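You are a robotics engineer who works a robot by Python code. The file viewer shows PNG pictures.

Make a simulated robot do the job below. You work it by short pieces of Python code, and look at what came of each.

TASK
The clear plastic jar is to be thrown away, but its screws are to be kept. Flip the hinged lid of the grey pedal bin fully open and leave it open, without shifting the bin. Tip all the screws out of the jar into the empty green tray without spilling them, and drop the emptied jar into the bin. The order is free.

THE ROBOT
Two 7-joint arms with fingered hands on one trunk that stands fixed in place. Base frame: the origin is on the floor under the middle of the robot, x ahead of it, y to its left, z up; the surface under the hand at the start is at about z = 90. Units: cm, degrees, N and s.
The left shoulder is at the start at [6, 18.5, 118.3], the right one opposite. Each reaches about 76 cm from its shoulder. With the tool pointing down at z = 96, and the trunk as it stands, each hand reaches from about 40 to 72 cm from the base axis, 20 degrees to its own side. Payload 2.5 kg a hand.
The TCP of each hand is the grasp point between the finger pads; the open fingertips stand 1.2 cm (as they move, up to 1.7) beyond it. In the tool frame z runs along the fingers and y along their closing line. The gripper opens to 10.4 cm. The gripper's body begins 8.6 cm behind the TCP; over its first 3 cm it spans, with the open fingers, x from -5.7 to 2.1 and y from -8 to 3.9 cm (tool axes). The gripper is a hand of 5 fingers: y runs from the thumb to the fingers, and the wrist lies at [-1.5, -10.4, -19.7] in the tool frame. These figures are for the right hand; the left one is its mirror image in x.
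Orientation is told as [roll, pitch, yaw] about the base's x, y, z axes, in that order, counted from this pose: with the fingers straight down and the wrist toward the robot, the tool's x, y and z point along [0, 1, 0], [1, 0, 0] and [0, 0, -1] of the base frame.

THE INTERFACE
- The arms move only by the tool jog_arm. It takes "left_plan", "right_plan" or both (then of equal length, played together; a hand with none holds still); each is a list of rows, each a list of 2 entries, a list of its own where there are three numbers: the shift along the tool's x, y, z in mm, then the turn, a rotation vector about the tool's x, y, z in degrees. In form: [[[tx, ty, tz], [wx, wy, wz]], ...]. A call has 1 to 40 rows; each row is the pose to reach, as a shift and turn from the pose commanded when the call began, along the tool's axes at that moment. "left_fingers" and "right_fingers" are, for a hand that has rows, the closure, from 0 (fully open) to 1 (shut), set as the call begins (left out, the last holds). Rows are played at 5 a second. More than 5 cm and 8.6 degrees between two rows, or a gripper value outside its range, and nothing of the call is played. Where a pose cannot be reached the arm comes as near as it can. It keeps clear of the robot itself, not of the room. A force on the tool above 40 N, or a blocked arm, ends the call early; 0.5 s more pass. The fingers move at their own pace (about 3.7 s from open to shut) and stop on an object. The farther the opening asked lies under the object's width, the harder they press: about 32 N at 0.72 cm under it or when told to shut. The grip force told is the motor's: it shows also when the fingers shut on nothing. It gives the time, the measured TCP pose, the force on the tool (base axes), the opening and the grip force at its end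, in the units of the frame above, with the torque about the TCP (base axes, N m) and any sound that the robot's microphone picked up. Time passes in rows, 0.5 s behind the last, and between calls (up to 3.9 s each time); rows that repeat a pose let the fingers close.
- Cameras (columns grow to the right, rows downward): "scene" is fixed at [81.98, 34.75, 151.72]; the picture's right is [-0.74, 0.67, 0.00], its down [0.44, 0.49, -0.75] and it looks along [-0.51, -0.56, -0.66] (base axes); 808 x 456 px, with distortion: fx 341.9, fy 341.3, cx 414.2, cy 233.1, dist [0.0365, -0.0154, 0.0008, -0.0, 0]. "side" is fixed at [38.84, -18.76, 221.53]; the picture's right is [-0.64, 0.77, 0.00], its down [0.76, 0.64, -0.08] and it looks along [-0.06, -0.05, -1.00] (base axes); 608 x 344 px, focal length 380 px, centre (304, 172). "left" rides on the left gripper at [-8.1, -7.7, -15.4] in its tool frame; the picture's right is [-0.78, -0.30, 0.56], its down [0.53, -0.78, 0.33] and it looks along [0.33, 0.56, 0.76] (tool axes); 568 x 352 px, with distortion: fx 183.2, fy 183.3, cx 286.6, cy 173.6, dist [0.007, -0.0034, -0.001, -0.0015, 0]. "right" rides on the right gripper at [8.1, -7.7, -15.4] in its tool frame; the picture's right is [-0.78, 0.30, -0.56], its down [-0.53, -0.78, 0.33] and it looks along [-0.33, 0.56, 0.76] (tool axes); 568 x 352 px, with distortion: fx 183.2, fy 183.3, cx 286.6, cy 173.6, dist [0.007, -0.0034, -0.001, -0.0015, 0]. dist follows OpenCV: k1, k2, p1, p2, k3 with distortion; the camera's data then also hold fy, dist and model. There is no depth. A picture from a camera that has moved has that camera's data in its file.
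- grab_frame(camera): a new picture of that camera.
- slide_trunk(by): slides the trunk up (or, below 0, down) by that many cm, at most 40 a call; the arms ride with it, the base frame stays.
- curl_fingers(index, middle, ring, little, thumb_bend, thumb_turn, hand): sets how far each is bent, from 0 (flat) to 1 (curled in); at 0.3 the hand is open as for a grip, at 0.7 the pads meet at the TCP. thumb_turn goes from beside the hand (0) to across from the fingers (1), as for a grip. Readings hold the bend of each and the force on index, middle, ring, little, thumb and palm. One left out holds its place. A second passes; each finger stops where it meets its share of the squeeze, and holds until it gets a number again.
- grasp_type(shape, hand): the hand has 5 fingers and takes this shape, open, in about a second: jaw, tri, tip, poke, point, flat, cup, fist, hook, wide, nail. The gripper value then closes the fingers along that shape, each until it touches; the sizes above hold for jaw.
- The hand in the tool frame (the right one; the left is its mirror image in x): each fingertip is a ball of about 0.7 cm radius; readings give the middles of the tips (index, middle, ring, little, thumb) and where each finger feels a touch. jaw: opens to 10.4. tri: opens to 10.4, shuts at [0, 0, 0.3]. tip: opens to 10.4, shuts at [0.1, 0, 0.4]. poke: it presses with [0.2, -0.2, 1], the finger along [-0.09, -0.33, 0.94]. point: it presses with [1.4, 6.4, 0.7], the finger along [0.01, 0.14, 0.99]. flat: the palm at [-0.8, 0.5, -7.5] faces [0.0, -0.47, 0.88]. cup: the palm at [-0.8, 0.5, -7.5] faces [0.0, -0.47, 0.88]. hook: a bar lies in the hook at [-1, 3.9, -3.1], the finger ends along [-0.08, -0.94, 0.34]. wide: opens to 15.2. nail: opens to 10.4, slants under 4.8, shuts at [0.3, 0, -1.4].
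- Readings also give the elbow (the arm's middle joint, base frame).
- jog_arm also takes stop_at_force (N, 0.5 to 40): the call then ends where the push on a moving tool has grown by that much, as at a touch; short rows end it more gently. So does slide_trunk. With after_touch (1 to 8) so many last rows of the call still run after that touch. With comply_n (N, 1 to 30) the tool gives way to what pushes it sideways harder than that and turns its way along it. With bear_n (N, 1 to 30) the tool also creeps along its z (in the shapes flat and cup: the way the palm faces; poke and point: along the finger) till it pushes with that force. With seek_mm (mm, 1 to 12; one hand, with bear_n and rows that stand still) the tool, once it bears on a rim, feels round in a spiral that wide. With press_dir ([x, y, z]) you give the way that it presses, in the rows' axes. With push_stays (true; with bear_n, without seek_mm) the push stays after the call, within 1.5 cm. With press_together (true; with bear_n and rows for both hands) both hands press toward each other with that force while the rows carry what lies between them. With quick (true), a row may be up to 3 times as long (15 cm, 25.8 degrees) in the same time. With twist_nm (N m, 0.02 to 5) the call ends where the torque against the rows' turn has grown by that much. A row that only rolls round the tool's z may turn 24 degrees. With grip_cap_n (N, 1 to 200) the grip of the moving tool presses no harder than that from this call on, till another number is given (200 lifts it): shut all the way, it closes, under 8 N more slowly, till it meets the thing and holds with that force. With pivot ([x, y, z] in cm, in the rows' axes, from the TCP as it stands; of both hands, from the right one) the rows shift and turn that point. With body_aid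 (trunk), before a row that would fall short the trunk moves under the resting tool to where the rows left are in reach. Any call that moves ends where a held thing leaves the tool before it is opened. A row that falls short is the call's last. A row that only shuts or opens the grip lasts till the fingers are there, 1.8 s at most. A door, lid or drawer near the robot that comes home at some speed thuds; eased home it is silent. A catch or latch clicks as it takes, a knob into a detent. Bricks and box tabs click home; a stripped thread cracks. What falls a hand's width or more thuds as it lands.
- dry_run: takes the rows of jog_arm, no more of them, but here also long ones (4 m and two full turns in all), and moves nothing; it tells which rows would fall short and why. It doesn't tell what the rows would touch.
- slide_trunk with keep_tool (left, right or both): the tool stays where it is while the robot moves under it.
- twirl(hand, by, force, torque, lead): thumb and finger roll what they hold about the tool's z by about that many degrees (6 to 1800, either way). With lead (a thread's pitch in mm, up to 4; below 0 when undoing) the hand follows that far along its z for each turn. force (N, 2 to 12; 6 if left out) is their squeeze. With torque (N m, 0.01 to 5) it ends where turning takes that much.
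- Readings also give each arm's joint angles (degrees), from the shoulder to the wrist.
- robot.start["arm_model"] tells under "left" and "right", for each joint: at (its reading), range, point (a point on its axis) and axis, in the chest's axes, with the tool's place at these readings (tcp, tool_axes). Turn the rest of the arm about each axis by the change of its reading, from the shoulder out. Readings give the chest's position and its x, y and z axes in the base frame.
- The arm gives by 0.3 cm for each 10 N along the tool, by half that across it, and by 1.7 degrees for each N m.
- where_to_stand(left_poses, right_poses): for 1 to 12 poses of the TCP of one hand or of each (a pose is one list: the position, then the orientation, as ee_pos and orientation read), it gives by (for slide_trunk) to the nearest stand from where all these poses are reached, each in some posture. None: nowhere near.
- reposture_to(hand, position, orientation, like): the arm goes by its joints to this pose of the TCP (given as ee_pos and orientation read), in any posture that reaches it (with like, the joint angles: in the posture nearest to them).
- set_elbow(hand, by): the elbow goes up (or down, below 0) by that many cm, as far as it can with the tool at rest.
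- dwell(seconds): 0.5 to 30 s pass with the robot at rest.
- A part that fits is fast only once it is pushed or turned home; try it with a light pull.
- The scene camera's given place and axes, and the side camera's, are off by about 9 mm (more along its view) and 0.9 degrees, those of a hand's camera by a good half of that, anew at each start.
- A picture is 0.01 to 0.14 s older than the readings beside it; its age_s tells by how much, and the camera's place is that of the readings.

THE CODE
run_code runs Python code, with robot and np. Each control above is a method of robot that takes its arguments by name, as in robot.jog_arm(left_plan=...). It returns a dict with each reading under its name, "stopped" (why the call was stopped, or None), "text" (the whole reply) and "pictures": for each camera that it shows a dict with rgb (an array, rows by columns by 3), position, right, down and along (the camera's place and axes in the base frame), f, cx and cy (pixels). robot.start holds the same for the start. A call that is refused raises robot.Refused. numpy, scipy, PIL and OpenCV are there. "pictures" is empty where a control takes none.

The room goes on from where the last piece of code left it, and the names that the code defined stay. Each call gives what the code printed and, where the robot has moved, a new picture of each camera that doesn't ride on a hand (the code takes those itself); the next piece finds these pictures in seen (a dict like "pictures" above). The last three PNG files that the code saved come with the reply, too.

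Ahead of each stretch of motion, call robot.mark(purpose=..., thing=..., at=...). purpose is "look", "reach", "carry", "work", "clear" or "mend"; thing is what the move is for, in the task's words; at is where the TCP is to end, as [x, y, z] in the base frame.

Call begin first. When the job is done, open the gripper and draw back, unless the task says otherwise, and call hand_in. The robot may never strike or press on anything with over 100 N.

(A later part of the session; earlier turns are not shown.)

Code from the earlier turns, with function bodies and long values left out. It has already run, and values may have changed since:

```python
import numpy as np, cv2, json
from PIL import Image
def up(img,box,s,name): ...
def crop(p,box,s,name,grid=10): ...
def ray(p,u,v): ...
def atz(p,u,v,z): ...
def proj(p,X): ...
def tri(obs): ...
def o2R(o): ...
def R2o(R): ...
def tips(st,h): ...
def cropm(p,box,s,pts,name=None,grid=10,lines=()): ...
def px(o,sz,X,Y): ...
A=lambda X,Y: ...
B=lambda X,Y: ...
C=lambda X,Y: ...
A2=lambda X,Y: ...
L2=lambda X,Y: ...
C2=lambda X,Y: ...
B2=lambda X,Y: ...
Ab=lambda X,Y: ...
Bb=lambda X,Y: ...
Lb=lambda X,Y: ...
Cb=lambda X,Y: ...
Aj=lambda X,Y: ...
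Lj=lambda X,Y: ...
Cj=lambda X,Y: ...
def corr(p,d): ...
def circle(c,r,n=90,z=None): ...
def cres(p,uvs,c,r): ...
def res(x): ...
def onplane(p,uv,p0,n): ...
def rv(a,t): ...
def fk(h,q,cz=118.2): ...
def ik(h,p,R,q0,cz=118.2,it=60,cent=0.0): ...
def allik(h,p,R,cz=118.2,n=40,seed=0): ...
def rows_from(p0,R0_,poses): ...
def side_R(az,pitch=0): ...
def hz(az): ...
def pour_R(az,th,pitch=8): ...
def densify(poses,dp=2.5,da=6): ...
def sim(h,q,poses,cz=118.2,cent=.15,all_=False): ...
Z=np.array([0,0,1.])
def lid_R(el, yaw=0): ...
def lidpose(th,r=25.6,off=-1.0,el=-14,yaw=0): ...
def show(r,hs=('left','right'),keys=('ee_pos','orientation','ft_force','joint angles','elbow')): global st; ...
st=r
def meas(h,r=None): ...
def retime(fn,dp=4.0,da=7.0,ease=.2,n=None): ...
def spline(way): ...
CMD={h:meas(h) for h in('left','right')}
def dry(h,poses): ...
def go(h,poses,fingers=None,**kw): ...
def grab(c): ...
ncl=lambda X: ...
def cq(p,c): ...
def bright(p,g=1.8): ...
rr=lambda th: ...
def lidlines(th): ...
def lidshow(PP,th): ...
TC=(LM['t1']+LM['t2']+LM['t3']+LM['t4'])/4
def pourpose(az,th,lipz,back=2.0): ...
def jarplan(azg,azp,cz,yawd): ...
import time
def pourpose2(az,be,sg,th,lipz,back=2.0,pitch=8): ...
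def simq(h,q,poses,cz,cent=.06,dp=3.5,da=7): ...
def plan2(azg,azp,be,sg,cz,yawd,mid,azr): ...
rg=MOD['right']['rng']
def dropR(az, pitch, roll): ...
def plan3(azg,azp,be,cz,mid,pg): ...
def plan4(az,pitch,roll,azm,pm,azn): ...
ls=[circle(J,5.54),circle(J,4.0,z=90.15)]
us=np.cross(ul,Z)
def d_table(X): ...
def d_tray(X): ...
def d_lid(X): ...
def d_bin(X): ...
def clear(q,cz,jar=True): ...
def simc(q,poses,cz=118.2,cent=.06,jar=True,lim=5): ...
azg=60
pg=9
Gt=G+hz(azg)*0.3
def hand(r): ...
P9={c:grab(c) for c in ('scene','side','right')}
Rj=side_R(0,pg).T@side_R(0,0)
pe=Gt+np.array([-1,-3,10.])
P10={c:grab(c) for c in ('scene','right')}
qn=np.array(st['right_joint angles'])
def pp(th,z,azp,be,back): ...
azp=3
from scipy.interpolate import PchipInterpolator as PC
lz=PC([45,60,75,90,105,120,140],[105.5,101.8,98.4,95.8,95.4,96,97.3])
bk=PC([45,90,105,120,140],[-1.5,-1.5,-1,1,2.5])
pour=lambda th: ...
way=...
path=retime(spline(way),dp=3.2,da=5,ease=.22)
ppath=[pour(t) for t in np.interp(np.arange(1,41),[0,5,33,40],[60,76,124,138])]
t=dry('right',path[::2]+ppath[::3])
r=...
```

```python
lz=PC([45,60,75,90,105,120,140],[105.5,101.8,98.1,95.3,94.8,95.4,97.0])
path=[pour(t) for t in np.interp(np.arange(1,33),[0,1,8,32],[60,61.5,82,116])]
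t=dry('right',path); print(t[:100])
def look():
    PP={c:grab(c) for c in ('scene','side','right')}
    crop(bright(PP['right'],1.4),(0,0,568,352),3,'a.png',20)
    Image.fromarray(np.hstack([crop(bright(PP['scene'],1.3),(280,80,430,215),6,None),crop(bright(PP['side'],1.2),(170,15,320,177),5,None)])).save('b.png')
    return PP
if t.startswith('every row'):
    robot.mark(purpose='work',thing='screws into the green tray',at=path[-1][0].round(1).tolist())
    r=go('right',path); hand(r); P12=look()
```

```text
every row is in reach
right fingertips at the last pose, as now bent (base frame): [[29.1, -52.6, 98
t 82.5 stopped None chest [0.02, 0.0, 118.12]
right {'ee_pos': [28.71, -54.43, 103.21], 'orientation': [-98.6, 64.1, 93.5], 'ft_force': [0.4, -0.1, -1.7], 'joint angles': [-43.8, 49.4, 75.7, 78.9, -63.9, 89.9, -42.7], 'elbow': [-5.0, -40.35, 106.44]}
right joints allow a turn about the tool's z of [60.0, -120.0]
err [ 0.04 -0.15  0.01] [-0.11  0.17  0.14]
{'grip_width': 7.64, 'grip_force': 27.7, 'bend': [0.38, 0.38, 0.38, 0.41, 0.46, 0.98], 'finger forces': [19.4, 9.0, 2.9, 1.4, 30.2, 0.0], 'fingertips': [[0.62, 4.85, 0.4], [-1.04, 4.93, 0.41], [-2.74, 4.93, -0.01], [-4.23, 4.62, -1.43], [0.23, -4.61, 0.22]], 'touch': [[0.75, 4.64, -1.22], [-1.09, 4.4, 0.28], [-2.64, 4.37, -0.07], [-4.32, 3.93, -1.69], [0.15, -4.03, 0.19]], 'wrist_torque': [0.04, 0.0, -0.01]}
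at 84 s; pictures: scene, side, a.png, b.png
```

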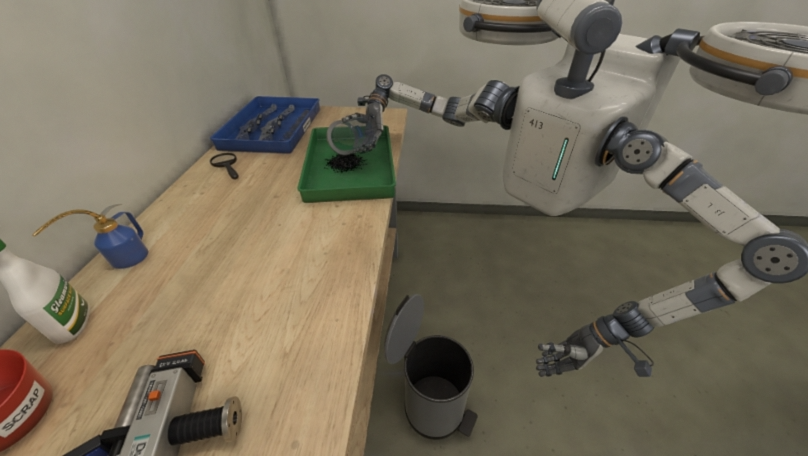

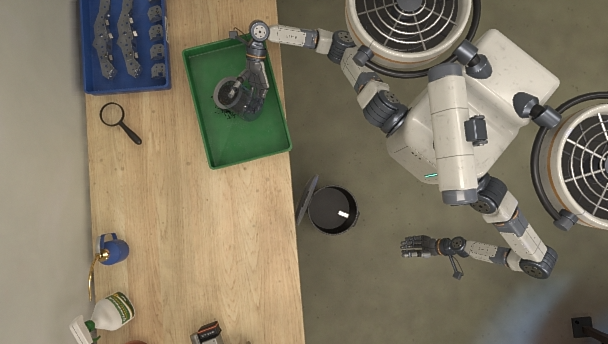

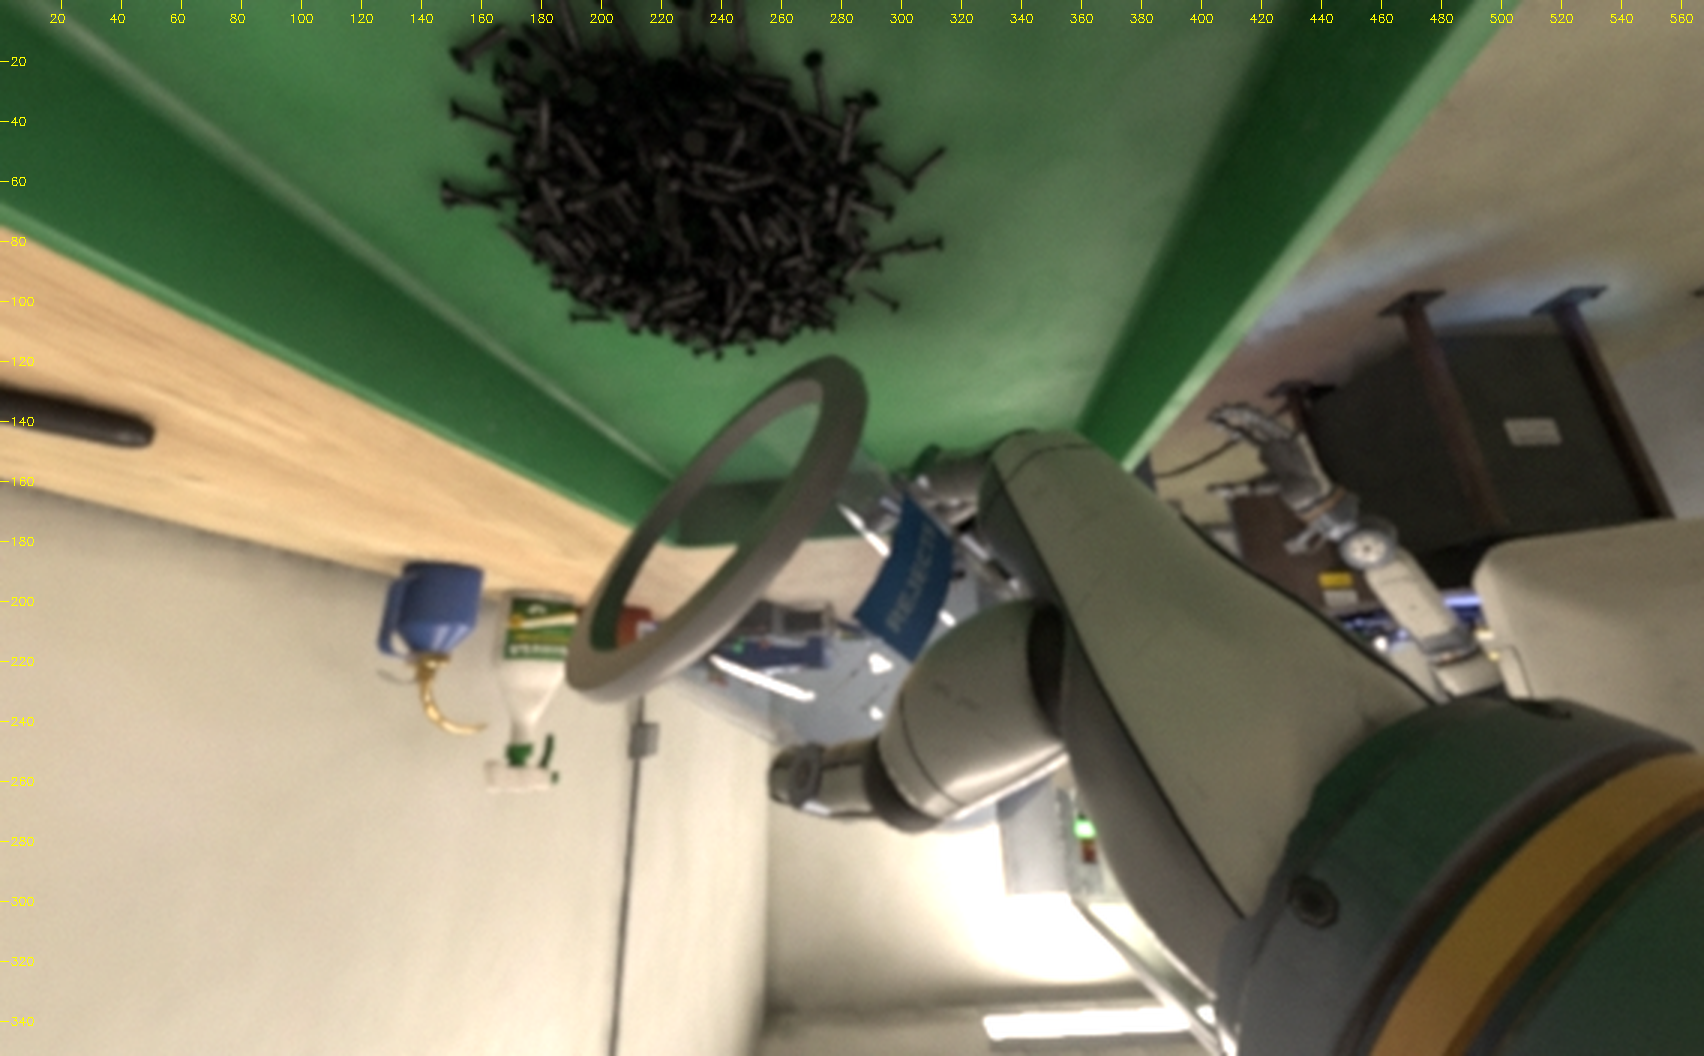

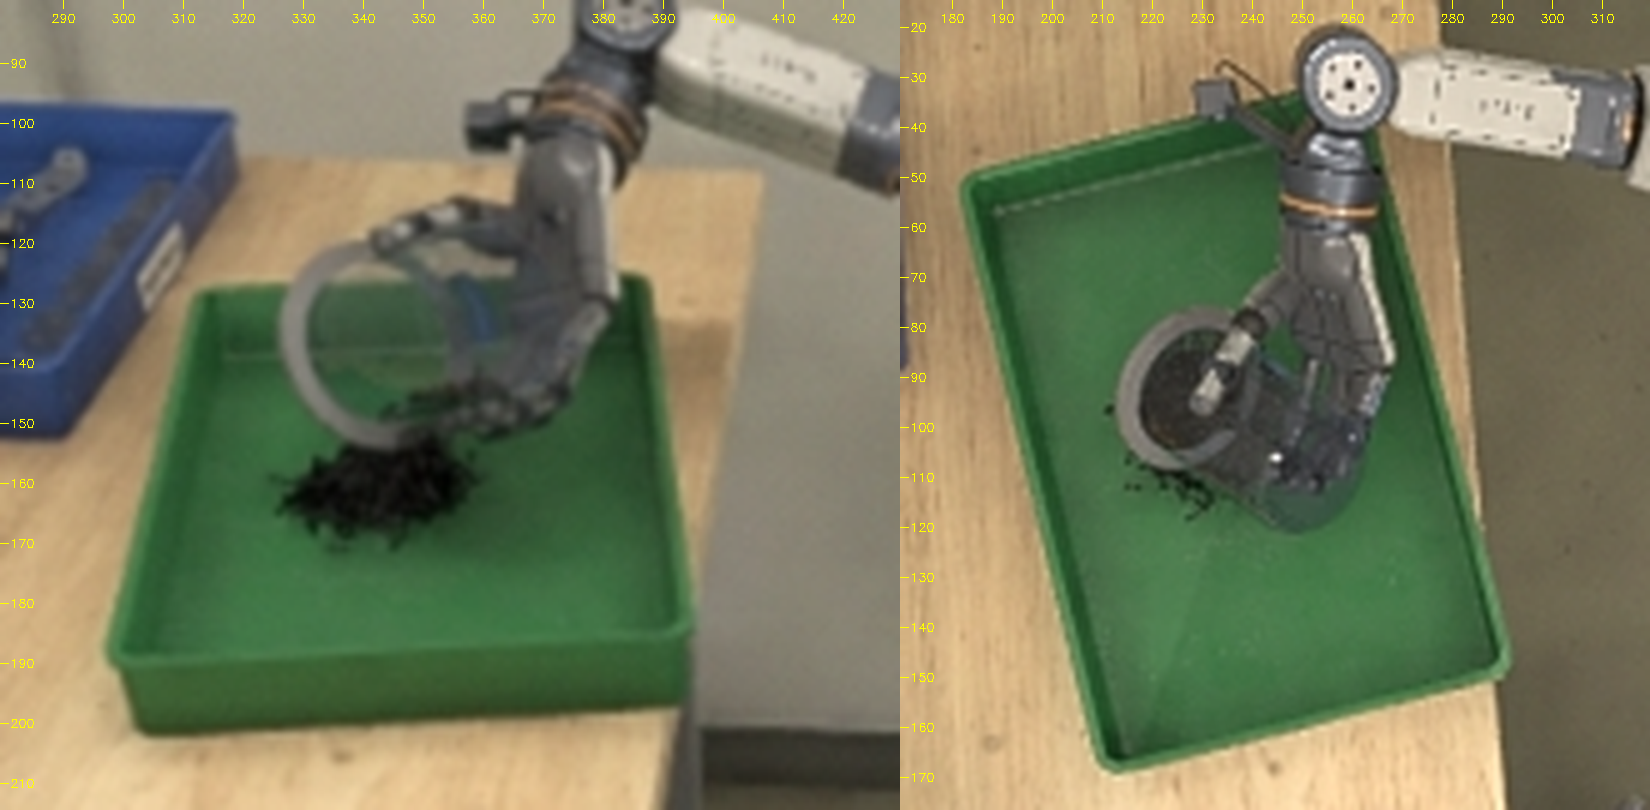

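```python
path=retime(lambda u:pour(116+19*u),da=3.2,ease=.25)
t=dry('right',path); print(len(path),t[:100])
if t.startswith('every row'):
    robot.mark(purpose='work',thing='screws into the green tray',at=path[-1][0].round(1).tolist())
    r=go('right',path); hand(r); P13=look()
    Image.fromarray(np.hstack([crop(bright(P12['right'],1.4),(130,0,360,290),4,None,20),crop(bright(P13['right'],1.4),(130,0,360,290),4,None,20)])).save('a.png')
```

```text
8 every row is in reach
right fingertips at the last pose, as now bent (base frame): [[29.0, -52.2, 10
t 88.6 stopped None chest [0.02, 0.01, 118.11]
right {'ee_pos': [28.8, -55.38, 105.38], 'orientation': [-99.1, 44.8, 93.0], 'ft_force': [-0.7, -1.1, -0.9], 'joint angles': [-41.0, 56.2, 73.5, 64.3, -53.0, 98.4, -33.2], 'elbow': [-2.75, -41.84, 107.67]}
right joints allow a turn about the tool's z of [40.0, -150.0]
err [ 0.07 -0.06  0.1 ] [ 0.2  -0.06  0.07]
{'grip_width': 7.64, 'grip_force': 28.4, 'bend': [0.38, 0.38, 0.38, 0.42, 0.46, 0.98], 'finger forces': [18.9, 8.7, 3.0, 1.3, 31.0, 0.0], 'fingertips': [[0.62, 4.85, 0.4], [-1.04, 4.93, 0.41], [-2.74, 4.93, -0.01], [-4.23, 4.62, -1.43], [0.23, -4.61, 0.22]], 'touch': [[0.72, 4.52, -1.21], [-1.09, 4.37, 0.3], [-2.75, 4.37, -0.05], [-4.35, 3.86, -1.59], [0.21, -4.23, 0.17]], 'wrist_torque': [-0.01, 0.03, 0.0]}
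at 91 s; pictures: scene, side, b.png, a.png
```

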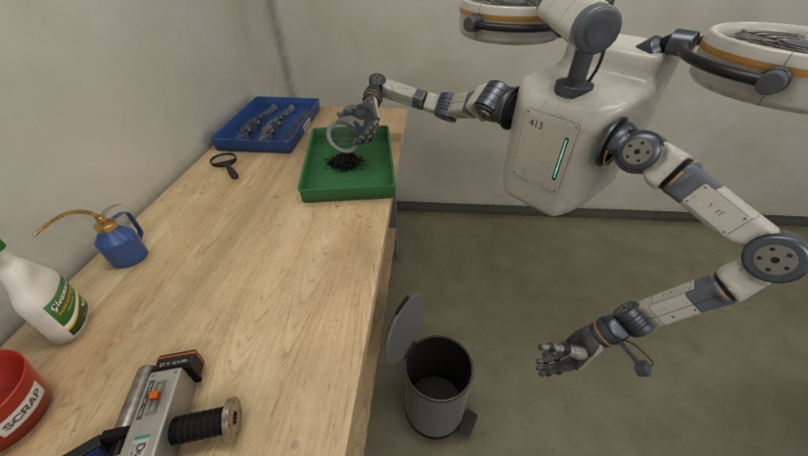

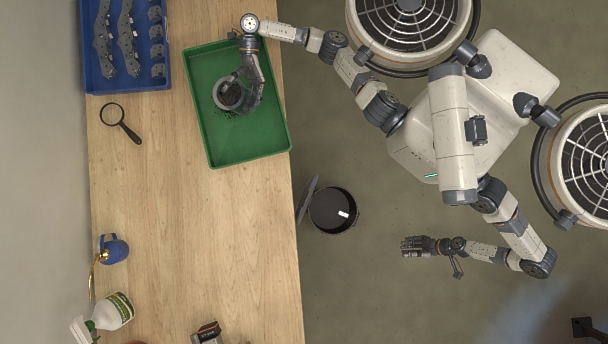

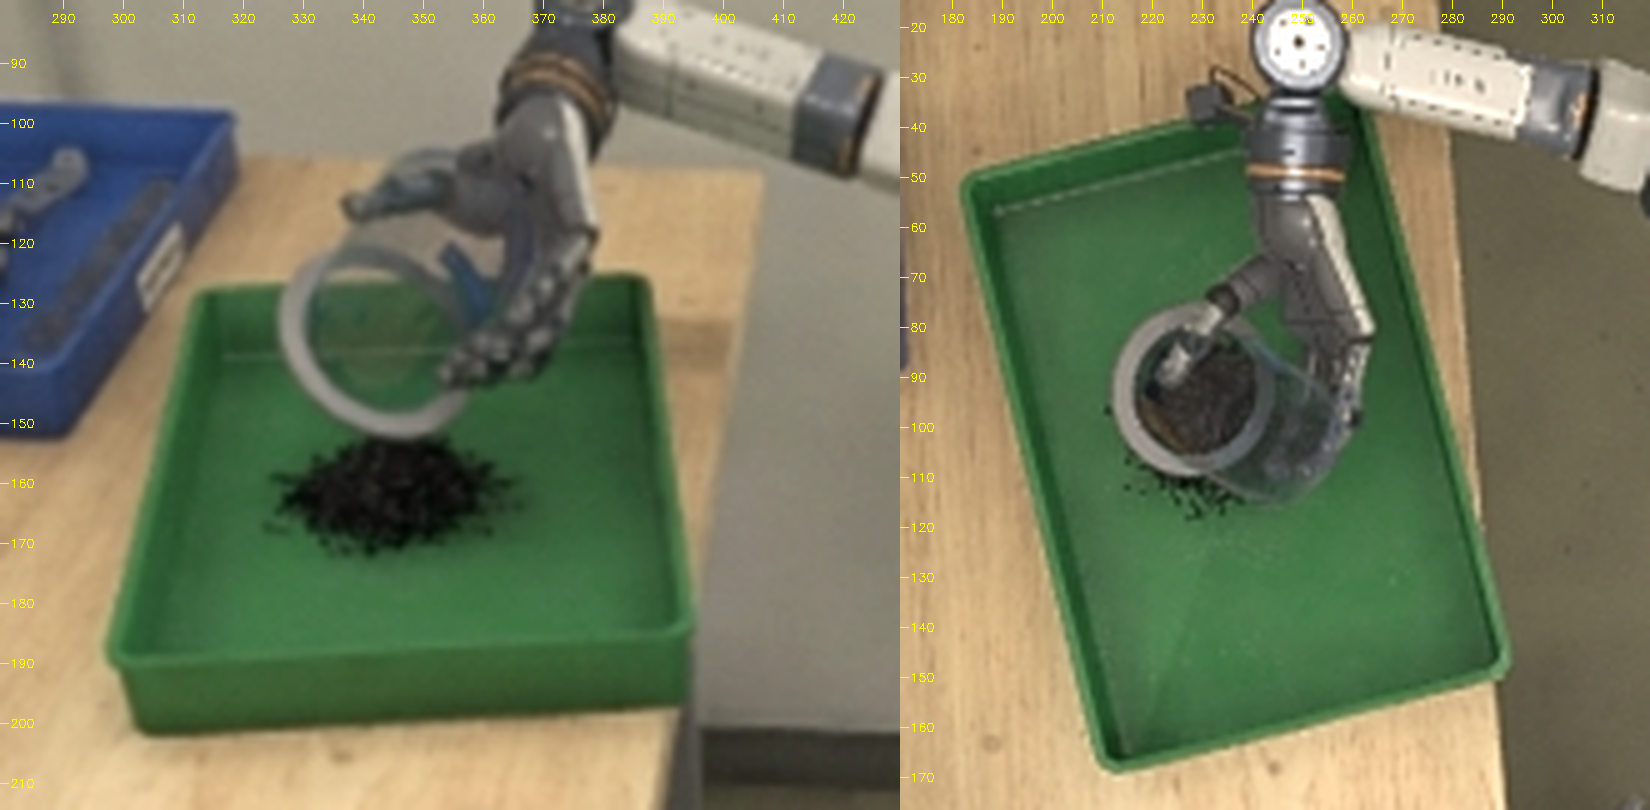

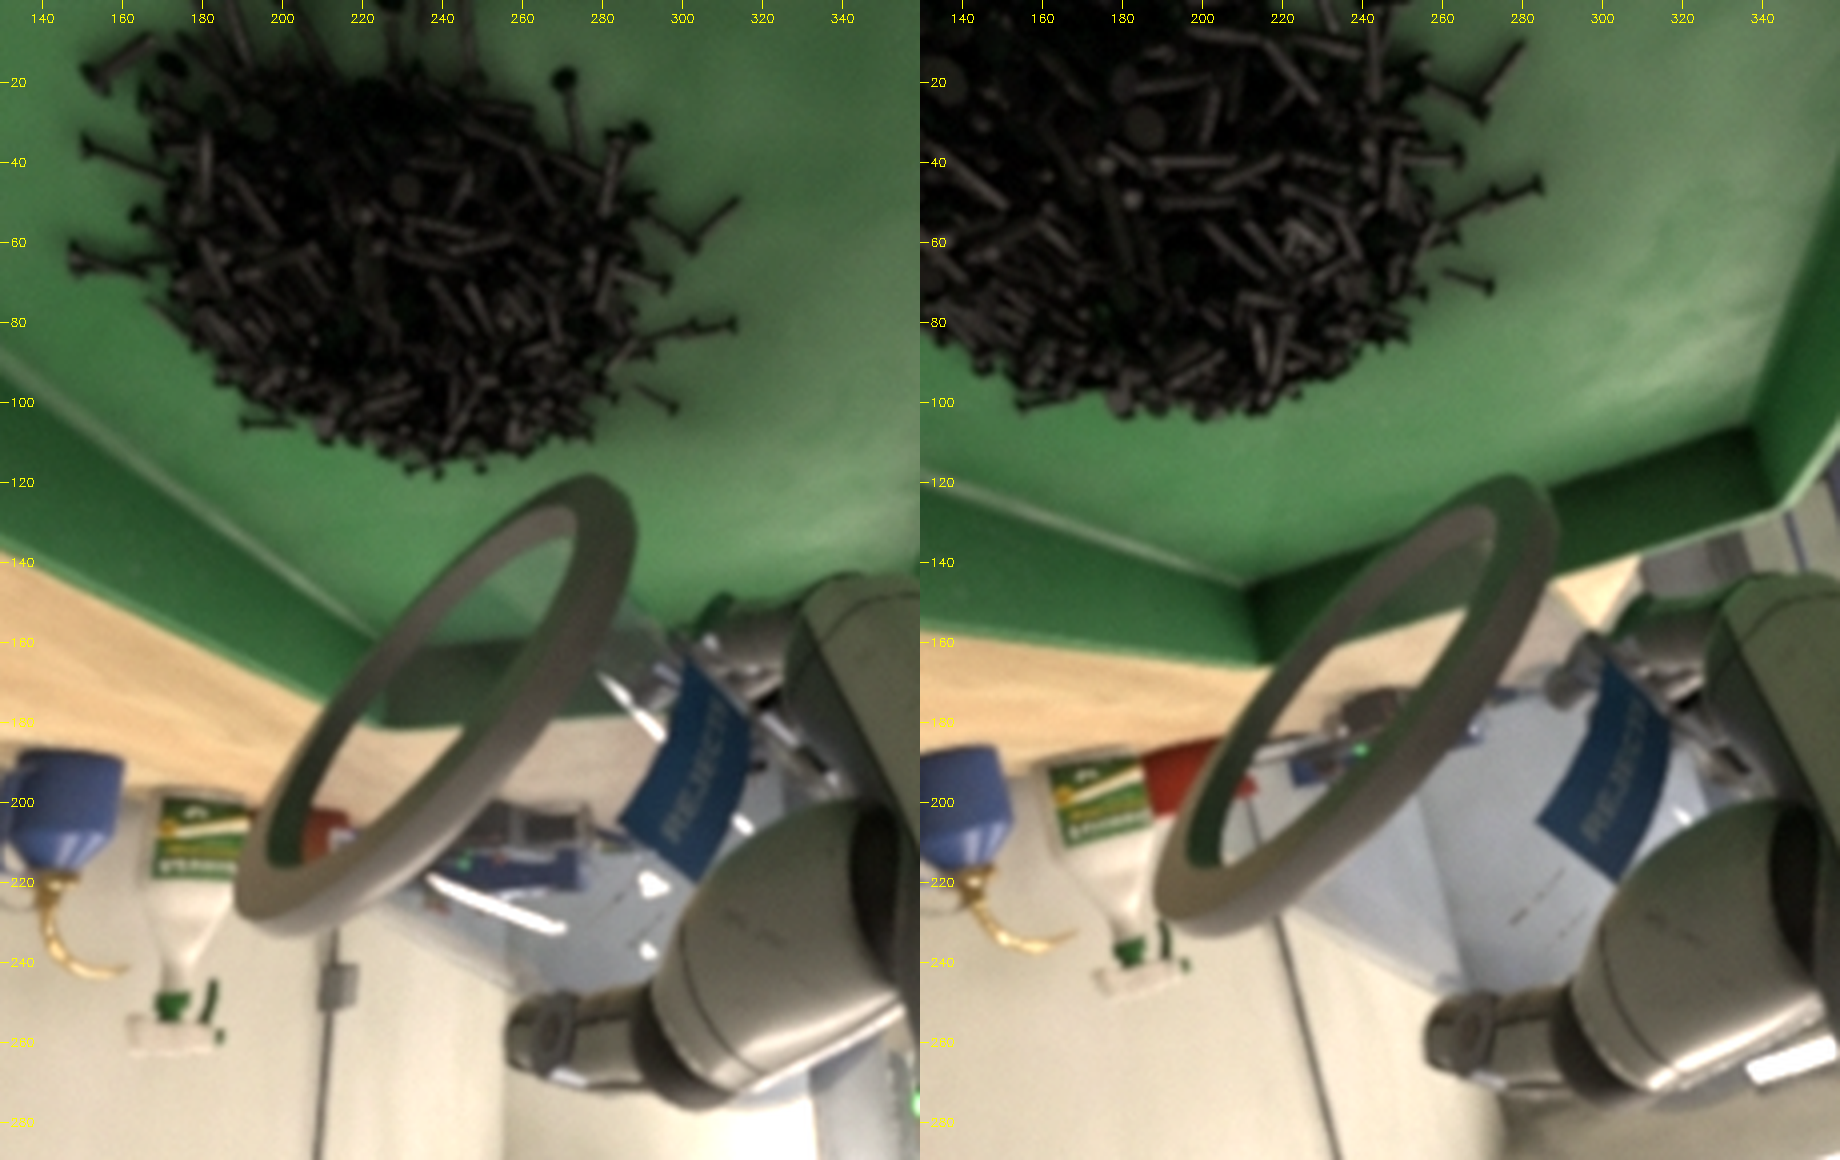

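```python
qn=np.array(st['right_joint angles']); cz=118.1
def plan5(az,pitch,roll,azm,pm,azn,pn):
    return [(np.array([36,-48,110]),pour_R(14,90,pg)),(np.array([48,-27,110]),pour_R(42,35,pg)),(np.array([46,-3,102]),dropR(azm,pm,5)),(np.array([39,1,80]),dropR(azn,pn,roll/2)),(np.array([33.9,-3.6,57.5]),dropR(az,pitch,roll))]
g=np.random.default_rng(5); out5=[]; t0=time.time(); n=0
while time.time()-t0<45:
    n+=1
    a=(g.uniform(45,110),g.uniform(58,85),g.uniform(-50,0),g.uniform(60,85),g.uniform(8,30),g.uniform(65,95),g.uniform(30,55))
    o=simq('right',qn,plan5(*a),cz)
    if o is None: continue
    Qs,E,K=o; marg=np.minimum(Qs-rg[:,0],rg[:,1]-Qs).min(0)
    cl=min(min(clear(q,cz).values()) for q in Qs[K[0]::2])
    cl2=min(min(v for k,v in clear(Qs[-1],cz-d).items() if k[0]!='jar') for d in (5,10,15,19))
    out5.append((np.linalg.norm(np.diff(Qs,axis=0),axis=1).sum(),marg.min(),np.abs(np.diff(Qs,axis=0)).max(),cl,cl2,a,Qs[-1]))
print(n,len(out5))
out5.sort(key=lambda o:o[0]-8*min(o[1],15)+3*o[2]-2*o[5][1]-40*min(o[3],o[4],4))
for o in out5[:12]: print('%.0f marg %.0f step %.0f cl %.1f %.1f'%o[:5],np.round(o[5]),o[6].round(0))
for o in out5[:2]:
    q=simc(qn,plan5(*o[5]),cz,lim=7); print(dry('right',plan5(*o[5]))[:150])
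    for d in (10,19): print({k:round(v,1) for k,v in clear(q,cz-d).items() if v<8})
```

```text
951 561
373 marg 13 step 15 cl 4.5 2.5 [ 74.  58. -28.  80.  11.  87.  33.] [   3.   18.  -53.   51. -151.  -18. -153.]
382 marg 0 step 15 cl 5.7 4.8 [108.  82.  -5.  70.  12.  83.  41.] [  -0.   12.  -37.   67. -164.   21. -172.]
386 marg 0 step 15 cl 5.5 4.5 [104.  84. -18.  72.  13.  79.  44.] [   6.   18.  -50.   66. -164.   19. -168.]
373 marg 5 step 15 cl 5.0 3.9 [ 71.  60. -27.  78.  12.  79.  32.] [  -2.   14.  -42.   54. -157.  -13. -156.]
387 marg 0 step 15 cl 5.4 4.5 [ 93.  82. -25.  76.  13.  74.  32.] [   2.   16.  -43.   66. -164.   17. -170.]
387 marg 0 step 15 cl 5.0 4.2 [ 70.  81. -50.  78.   9.  74.  51.] [   1.   16.  -44.   65. -164.   11. -172.]
397 marg 0 step 14 cl 5.7 4.3 [ 83.  83. -39.  68.  10.  69.  40.] [   4.   18.  -48.   66. -164.   15. -170.]
378 marg 7 step 14 cl 4.9 3.2 [ 76.  63. -24.  73.   9.  87.  31.] [  -1.   16.  -44.   57. -157.   -7. -155.]
376 marg 0 step 15 cl 4.7 4.2 [ 89.  75. -18.  83.  10.  81.  31.] [  -2.   14.  -38.   65. -164.   12. -163.]
381 marg 0 step 18 cl 4.8 4.2 [101.  80. -14.  75.  11.  90.  34.] [   3.   17.  -45.   66. -164.   17. -165.]
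372 marg 0 step 15 cl 5.7 4.0 [93. 67. -1. 68. 12. 85. 43.] [  -3.   13.  -35.   64. -164.   12. -151.]
389 marg 0 step 15 cl 5.4 4.5 [ 81.  77. -29.  69.  13.  80.  51.] [  -2.   13.  -37.   65. -164.   11. -169.]
[-38.  57.  74.  98. -76.  84. -42.] e0.0 elb [ -2. -42. 107.] wr [ 17. -54. 120.] {}
[ -21.   73.   29.  126. -117.   44.  -45.] e0.0 elb [  5. -44. 111.] wr [ 28. -35. 117.] {}
[  19.   49.  -35.  122. -140.   24.  -81.] e0.0 elb [ 14. -38. 101.] wr [ 32. -20. 105.] {'up-tray': 6.6, 'elb-tray': 5.5, 'fore-tray': 6.8}
[  13.   41.  -57.   98. -143.   -0. -124.] e0.0 elb [ 12. -35.  97.] wr [ 28. -17.  87.] {'up-tray': 6.9, 'elb-tray': 5.8, 'fore-tray': 5.2, 'wr-table': 6.3, 'hand-table': 4.5}
[   4.   18.  -55.   51. -147.  -18. -156.] e0.0 elb [  9. -25.  92.] wr [ 21. -16.  71.] {'hand-lid': 6.3}
right hand would fall short: row 5 (row 5: joint 7 at its end (1 is at the shoulder); short by 0.5 cm and 6.0 degrees; another posture of the arm reac
{('fore', 'lid'): 6.5, ('wr', 'lid'): 5.6, ('hand', 'lid'): 4.5, ('jar', 'lid'): 6.2}
{('fore', 'lid'): 3.4, ('wr', 'lid'): 2.5, ('hand', 'lid'): 3.7, ('hand', 'bin'): 5.7, ('jar', 'lid'): 5.4, ('jar', 'bin'): 3.7}
[-38.  57.  74.  98. -76.  84. -42.] e0.0 elb [ -2. -42. 107.] wr [ 17. -54. 120.] {}
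[ -21.   73.   29.  126. -117.   44.  -45.] e0.0 elb [  5. -44. 111.] wr [ 28. -35. 117.] {}
[  11.   40.  -29.  129. -161.   38.  -70.] e0.0 elb [ 12. -35.  97.] wr [ 29. -18. 106.] {}
[  -2.   29.  -37.  109. -163.   29. -114.] e0.0 elb [  7. -30.  94.] wr [ 27. -14.  91.] {'hand-table': 5.4}
[  -0.   12.  -37.   67. -164.   21. -172.] e0.4 elb [  8. -23.  91.] wr [ 26. -12.  77.] {}
every row is in reach
right fingertips at the last pose, as now bent (base frame): [[38.2, -1.1, 57.2], [38.8, -2.7, 57.0], [39.5, -4.2, 57.2], [39.9,
{('hand', 'lid'): 7.0, ('jar', 'lid'): 6.5}
{('fore', 'lid'): 5.7, ('wr', 'lid'): 4.8, ('hand', 'lid'): 6.1, ('hand', 'bin'): 5.6, ('jar', 'lid'): 5.7, ('jar', 'bin'): 2.9}
at 93 s; pictures: scene, side
```

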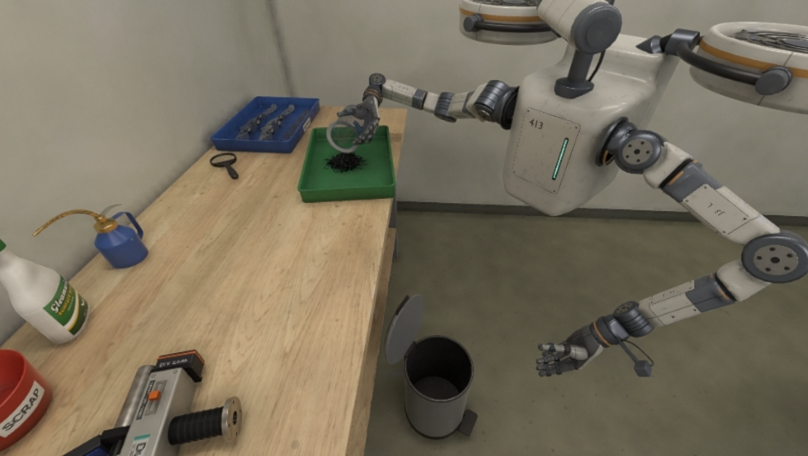

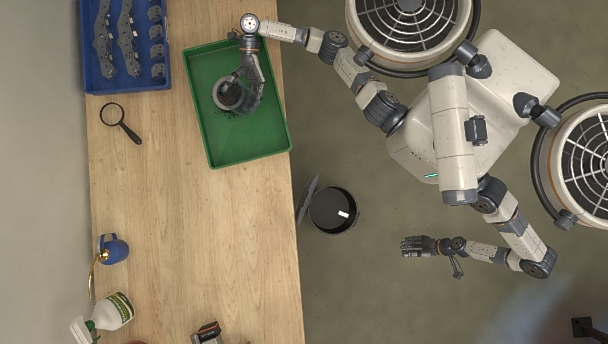

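```python
wayA=[CMD['right'],(np.array([36,-48,110]),pour_R(14,90,pg)),(np.array([47,-31,110]),pour_R(38,42,pg)),(np.array([49,-20,108.5]),pour_R(52,22,pg))]
wayB=[wayA[-1],(np.array([46,-3,102]),dropR(72,12,5)),(np.array([39,1,80]),dropR(86,40,0)),(np.array([33.9,-3.8,57.5]),dropR(110,77,0))]
pA=retime(spline(wayA),dp=4,da=7.2,ease=.18); pB=retime(spline(wayB),dp=3.6,da=6,ease=.2)
simc(qn,wayA[1:]+wayB[1:],cz,lim=6)
t=dry('right',pA[::2]+pB[::2]+pB[-1:]); print(len(pA),len(pB),t)
if t.startswith('every row'):
    robot.mark(purpose='carry',thing='emptied jar',at=[33.9,-3.8,38.5])
    r=go('right',pA); hand(r)
    P14={c:grab(c) for c in ('scene','side','right')}
    crop(bright(P14['right'],1.2),(140,80,420,330),4,'a.png',20)
    Image.fromarray(np.hstack([crop(bright(P14['scene'],1.2),(295,120,425,250),7,None),crop(P14['side'],(240,165,331,256),10,None)])).save('b.png')
```

```text
[-38.  57.  74.  98. -76.  84. -42.] e0.0 elb [ -2. -42. 107.] wr [ 17. -54. 120.] {}
[ -26.   68.   40.  123. -107.   50.  -51.] e0.0 elb [  4. -44. 110.] wr [ 27. -38. 118.] {}
[   3.   77.   -6.  128. -139.   32.  -37.] e0.0 elb [  8. -45. 112.] wr [ 30. -30. 114.] {}
[  12.   42.  -29.  127. -158.   35.  -71.] e0.0 elb [ 12. -36.  98.] wr [ 30. -18. 106.] {}
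[   1.   32.  -40.  108. -159.   28. -113.] e0.0 elb [  8. -31.  94.] wr [ 27. -14.  92.] {'hand-table': 5.3}
[   4.   17.  -47.   66. -164.   18. -157.] e0.0 elb [  9. -25.  92.] wr [ 26. -13.  76.] {}
21 25 every row is in reach
right fingertips at the last pose, as now bent (base frame): [[38.3, -1.5, 57.2], [38.8, -3.0, 56.8], [39.4, -4.6, 56.9], [39.8, -6.5, 57.9], [29.5, -5.1, 57.2]]
t 100.5 stopped None chest [0.01, 0.02, 118.08]
right {'ee_pos': [49.05, -19.94, 108.47], 'orientation': [81.1, 22.2, -38.1], 'ft_force': [0.7, -0.3, -1.0], 'joint angles': [-44.1, 94.7, 32.1, 128.4, -161.1, 23.5, -4.2], 'elbow': [9.4, -45.32, 119.2]}
right joints allow a turn about the tool's z of [170.0, 0.0]
err [ 0.05  0.06 -0.03] [ 0.2   0.1  -0.14]
{'grip_width': 7.64, 'grip_force': 28.0, 'bend': [0.38, 0.38, 0.38, 0.42, 0.46, 0.98], 'finger forces': [18.7, 8.8, 3.1, 1.2, 31.0, 0.1], 'fingertips': [[0.62, 4.85, 0.4], [-1.04, 4.93, 0.41], [-2.74, 4.93, -0.01], [-4.23, 4.62, -1.43], [0.23, -4.61, 0.22]], 'touch': [[0.69, 4.59, -1.3], [-1.05, 4.39, 0.32], [-2.74, 4.43, -0.03], [-4.32, 3.88, -1.61], [0.18, -4.22, 0.14]], 'wrist_torque': [0.0, 0.01, 0.01]}
at 102 s; pictures: scene, side, a.png, b.png
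```

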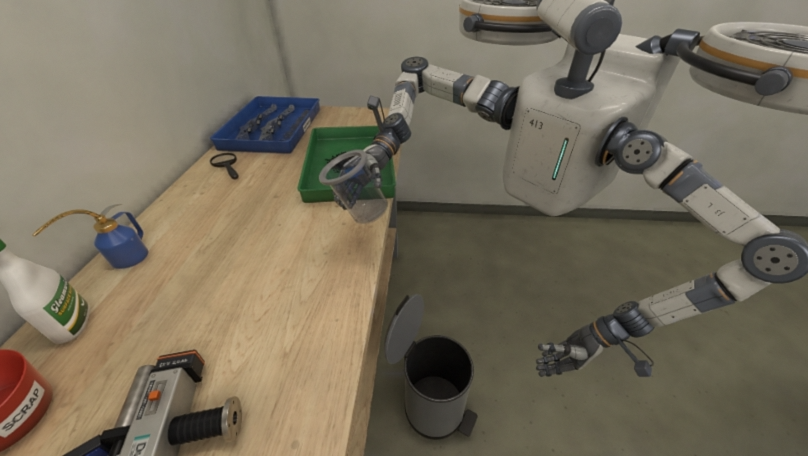

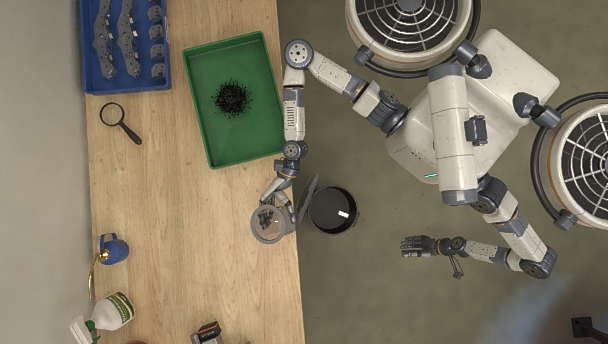

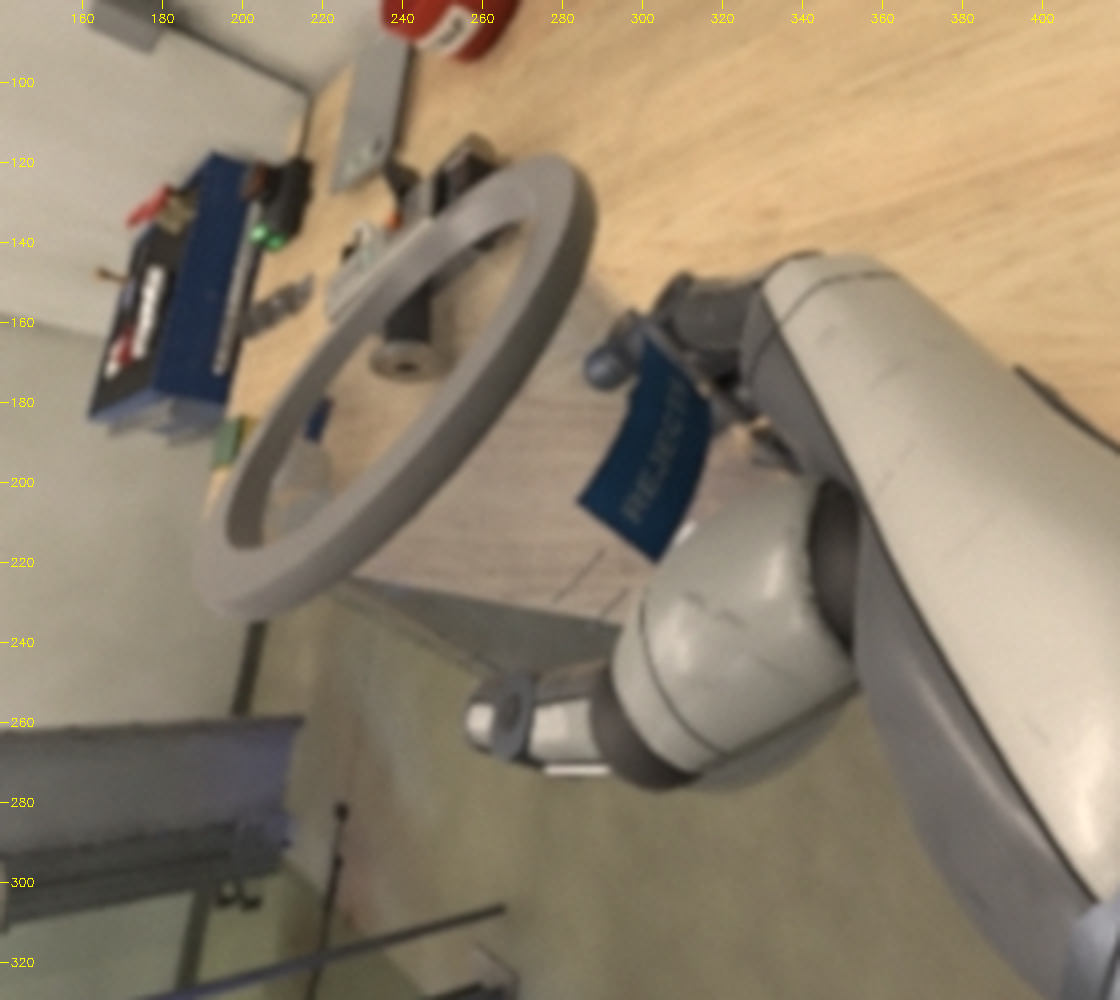

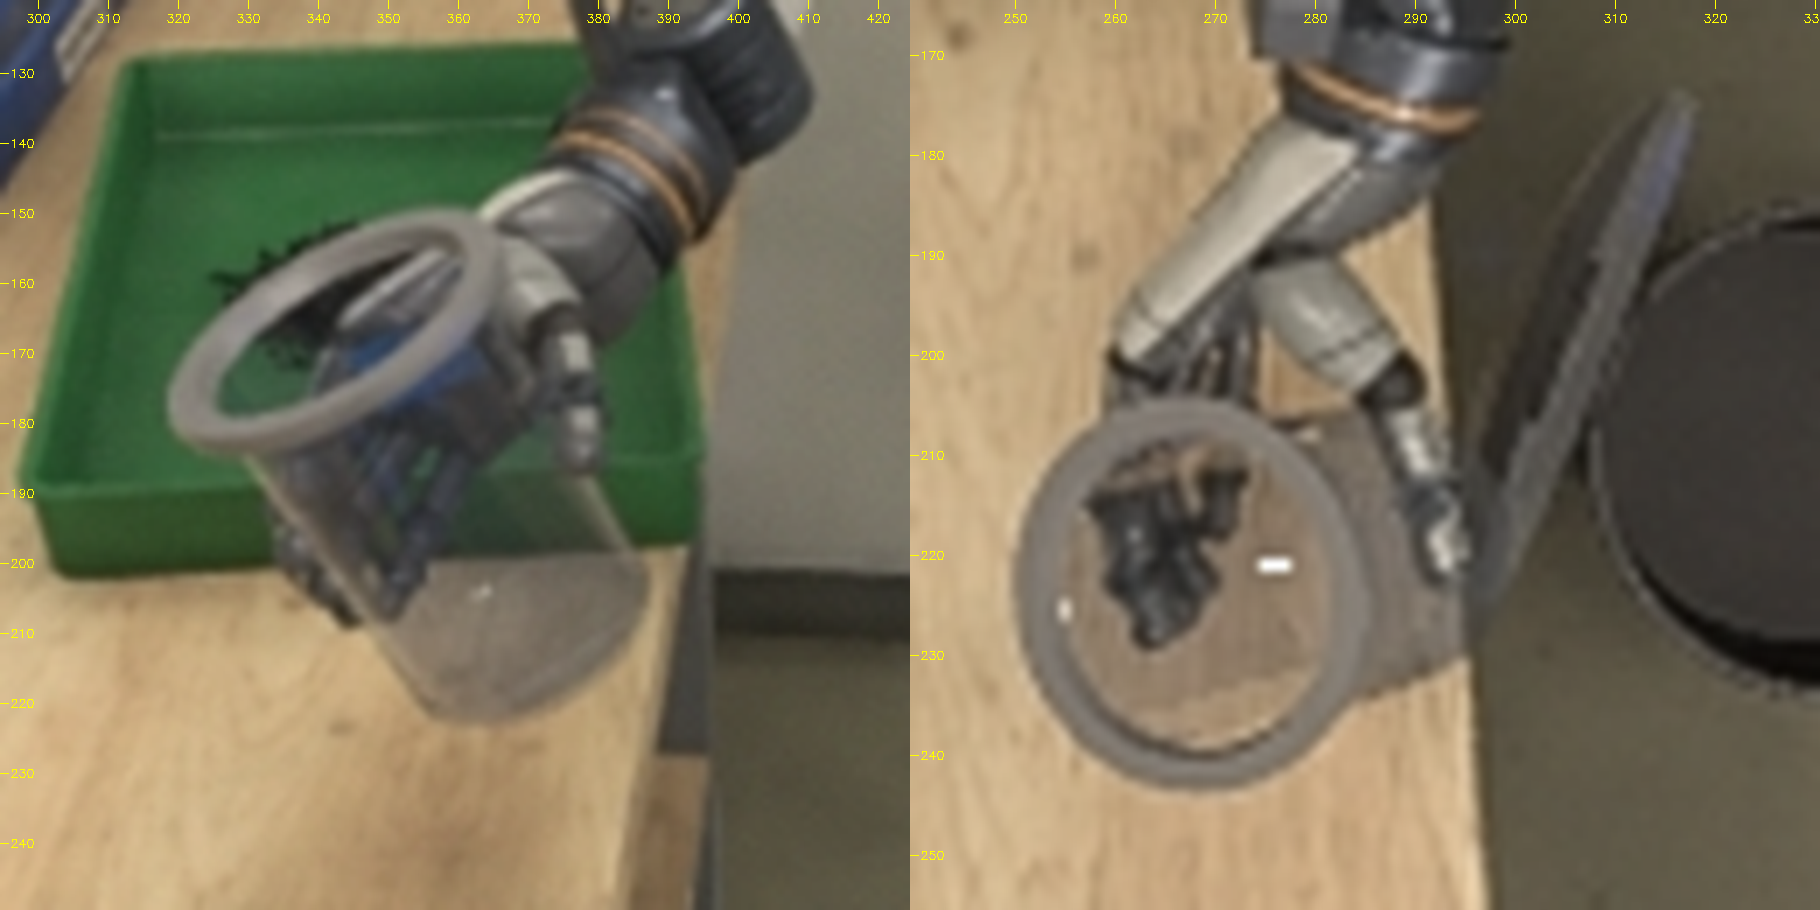

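```python
qn=np.array(st['right_joint angles'])
simc(qn,wayB[1:],cz,lim=6)
print(dry('right',pB))
```

```text
[ -66.  123.   51.  129. -164.   30.   -7.] e5.9 elb [ 21. -40. 124.] wr [ 32. -18. 114.] {}
[ -66.  147.   31.  123. -164.   24.  -20.] e12.4 elb [ 28. -32. 126.] wr [ 32. -15. 106.] {}
[ -66.  147.   17.  126. -164.   25.  -58.] e26.6 elb [ 28. -33. 126.] wr [ 29. -20. 103.] {'hand-table': 4.2, 'jar-table': 4.5}
right hand would fall short: row 3, 4, 5, 6, 7, 8, 9, 10, 11, 12, 13, 14, 15, 16, 17, 18, 19, 20, 21, 22, 23, 24, 25 (row 3: joint 1, 5 at its end (1 is at the shoulder); short by 1.0 cm and 1.0 degrees; another posture of the arm reaches the last pose; with body_aid the robot looks for a place from which the rows are in reach)
right fingertips at the last pose, as now bent (base frame): [[38.3, -1.5, 57.2], [38.8, -3.0, 56.9], [39.4, -4.6, 56.9], [39.8, -6.5, 57.9], [29.5, -5.1, 57.2]]
at 105 s; pictures: scene, side
```

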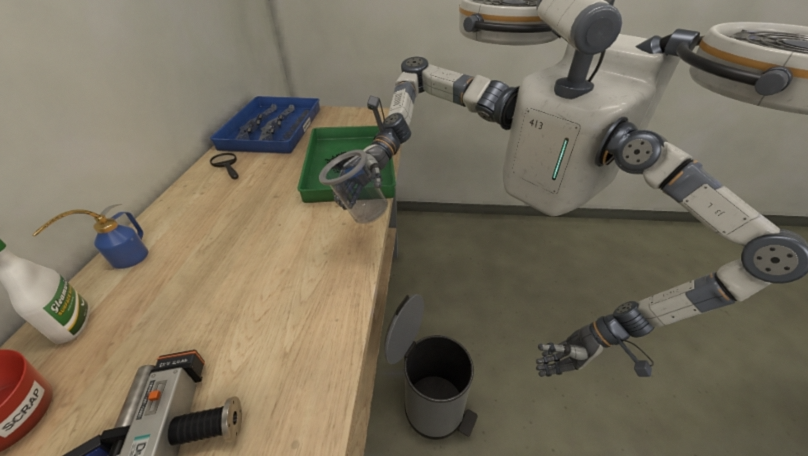

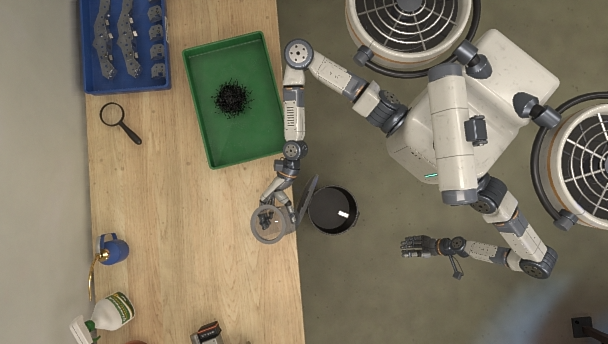

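```python
q=qn.copy(); p_,R_,ps,_=fk('right',q,cz); z0=ps[3][2]
for i in range(200):
    pp_,RR,ps,axs=fk('right',q,cz)
    if ps[3][2]<z0-15: break
    Jm=np.vstack([np.cross(axs,pp_-ps).T,20*axs.T]); nv=np.linalg.svd(Jm)[2][-1]
    if fk('right',q+nv,cz)[2][3][2]>ps[3][2]: nv=-nv
    q,er=ik('right',p_,R_,q+2*nv,cz)
    if i%8==0: print(q.round(0),ps[3].round(0))
print(i,q,min(clear(q,cz).values()))
simc(q,wayB[1:],cz,lim=6)
if i<199 and simq('right',q,wayB[1:],cz) is not None:
    robot.mark(purpose='carry',thing='emptied jar',at=[33.9,-3.8,38.5])
    r=robot.set_elbow(hand='right',by=-15); show(r,('right',))
    qn=np.array(st['right_joint angles']); simc(qn,wayB[1:],cz,lim=6); print(dry('right',pB))
```

```text
[ -45.   95.   33.  128. -161.   24.   -5.] [  9. -45. 119.]
[ -56.   94.   45.  128. -159.   24.   -8.] [  9. -45. 119.]
[ -66.   93.   55.  128. -157.   24.   -9.] [  9. -45. 118.]
[ -66.   93.   55.  128. -157.   24.   -9.] [  9. -45. 118.]
[ -66.   93.   55.  128. -157.   24.   -9.] [  9. -45. 118.]
[ -66.   93.   55.  128. -157.   24.   -9.] [  9. -45. 118.]
[ -66.   93.   55.  128. -157.   24.   -9.] [  9. -45. 118.]
[ -66.   93.   55.  128. -157.   24.   -9.] [  9. -45. 118.]
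[ -66.   93.   55.  128. -157.   24.   -9.] [  9. -45. 118.]
[ -66.   93.   55.  128. -157.   24.   -9.] [  9. -45. 118.]
[ -66.   93.   55.  128. -157.   24.   -9.] [  9. -45. 118.]
[ -66.   93.   55.  128. -157.   24.   -9.] [  9. -45. 118.]
[ -66.   93.   55.  128. -157.   24.   -9.] [  9. -45. 118.]
[ -66.   93.   55.  128. -157.   24.   -9.] [  9. -45. 118.]
[ -66.   93.   55.  128. -157.   24.   -9.] [  9. -45. 118.]
[ -66.   93.   55.  128. -157.   24.   -9.] [  9. -45. 118.]
[ -66.   93.   55.  128. -157.   24.   -9.] [  9. -45. 118.]
[ -66.   93.   55.  128. -157.   24.   -9.] [  9. -45. 118.]
[ -66.   93.   55.  128. -157.   24.   -9.] [  9. -45. 118.]
[ -66.   93.   55.  128. -157.   24.   -9.] [  9. -45. 118.]
[ -66.   93.   55.  128. -157.   24.   -9.] [  9. -45. 118.]
[ -66.   93.   55.  128. -157.   24.   -9.] [  9. -45. 118.]
[ -66.   93.   55.  128. -157.   24.   -9.] [  9. -45. 118.]
[ -66.   93.   55.  128. -157.   24.   -9.] [  9. -45. 118.]
[ -66.   93.   55.  128. -157.   24.   -9.] [  9. -45. 118.]
199 [ -66.     93.11   55.08  128.4  -157.4    24.29   -9.33] 10.788832443370746
[ -66.  123.   51.  129. -164.   30.   -7.] e5.9 elb [ 21. -40. 124.] wr [ 32. -18. 114.] {}
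[ -66.  147.   31.  123. -164.   24.  -20.] e12.4 elb [ 28. -32. 126.] wr [ 32. -15. 106.] {}
[ -66.  147.   17.  126. -164.   25.  -58.] e26.6 elb [ 28. -33. 126.] wr [ 29. -20. 103.] {'hand-table': 4.2, 'jar-table': 4.5}
at 105 s; pictures: none, as the robot has not moved
```

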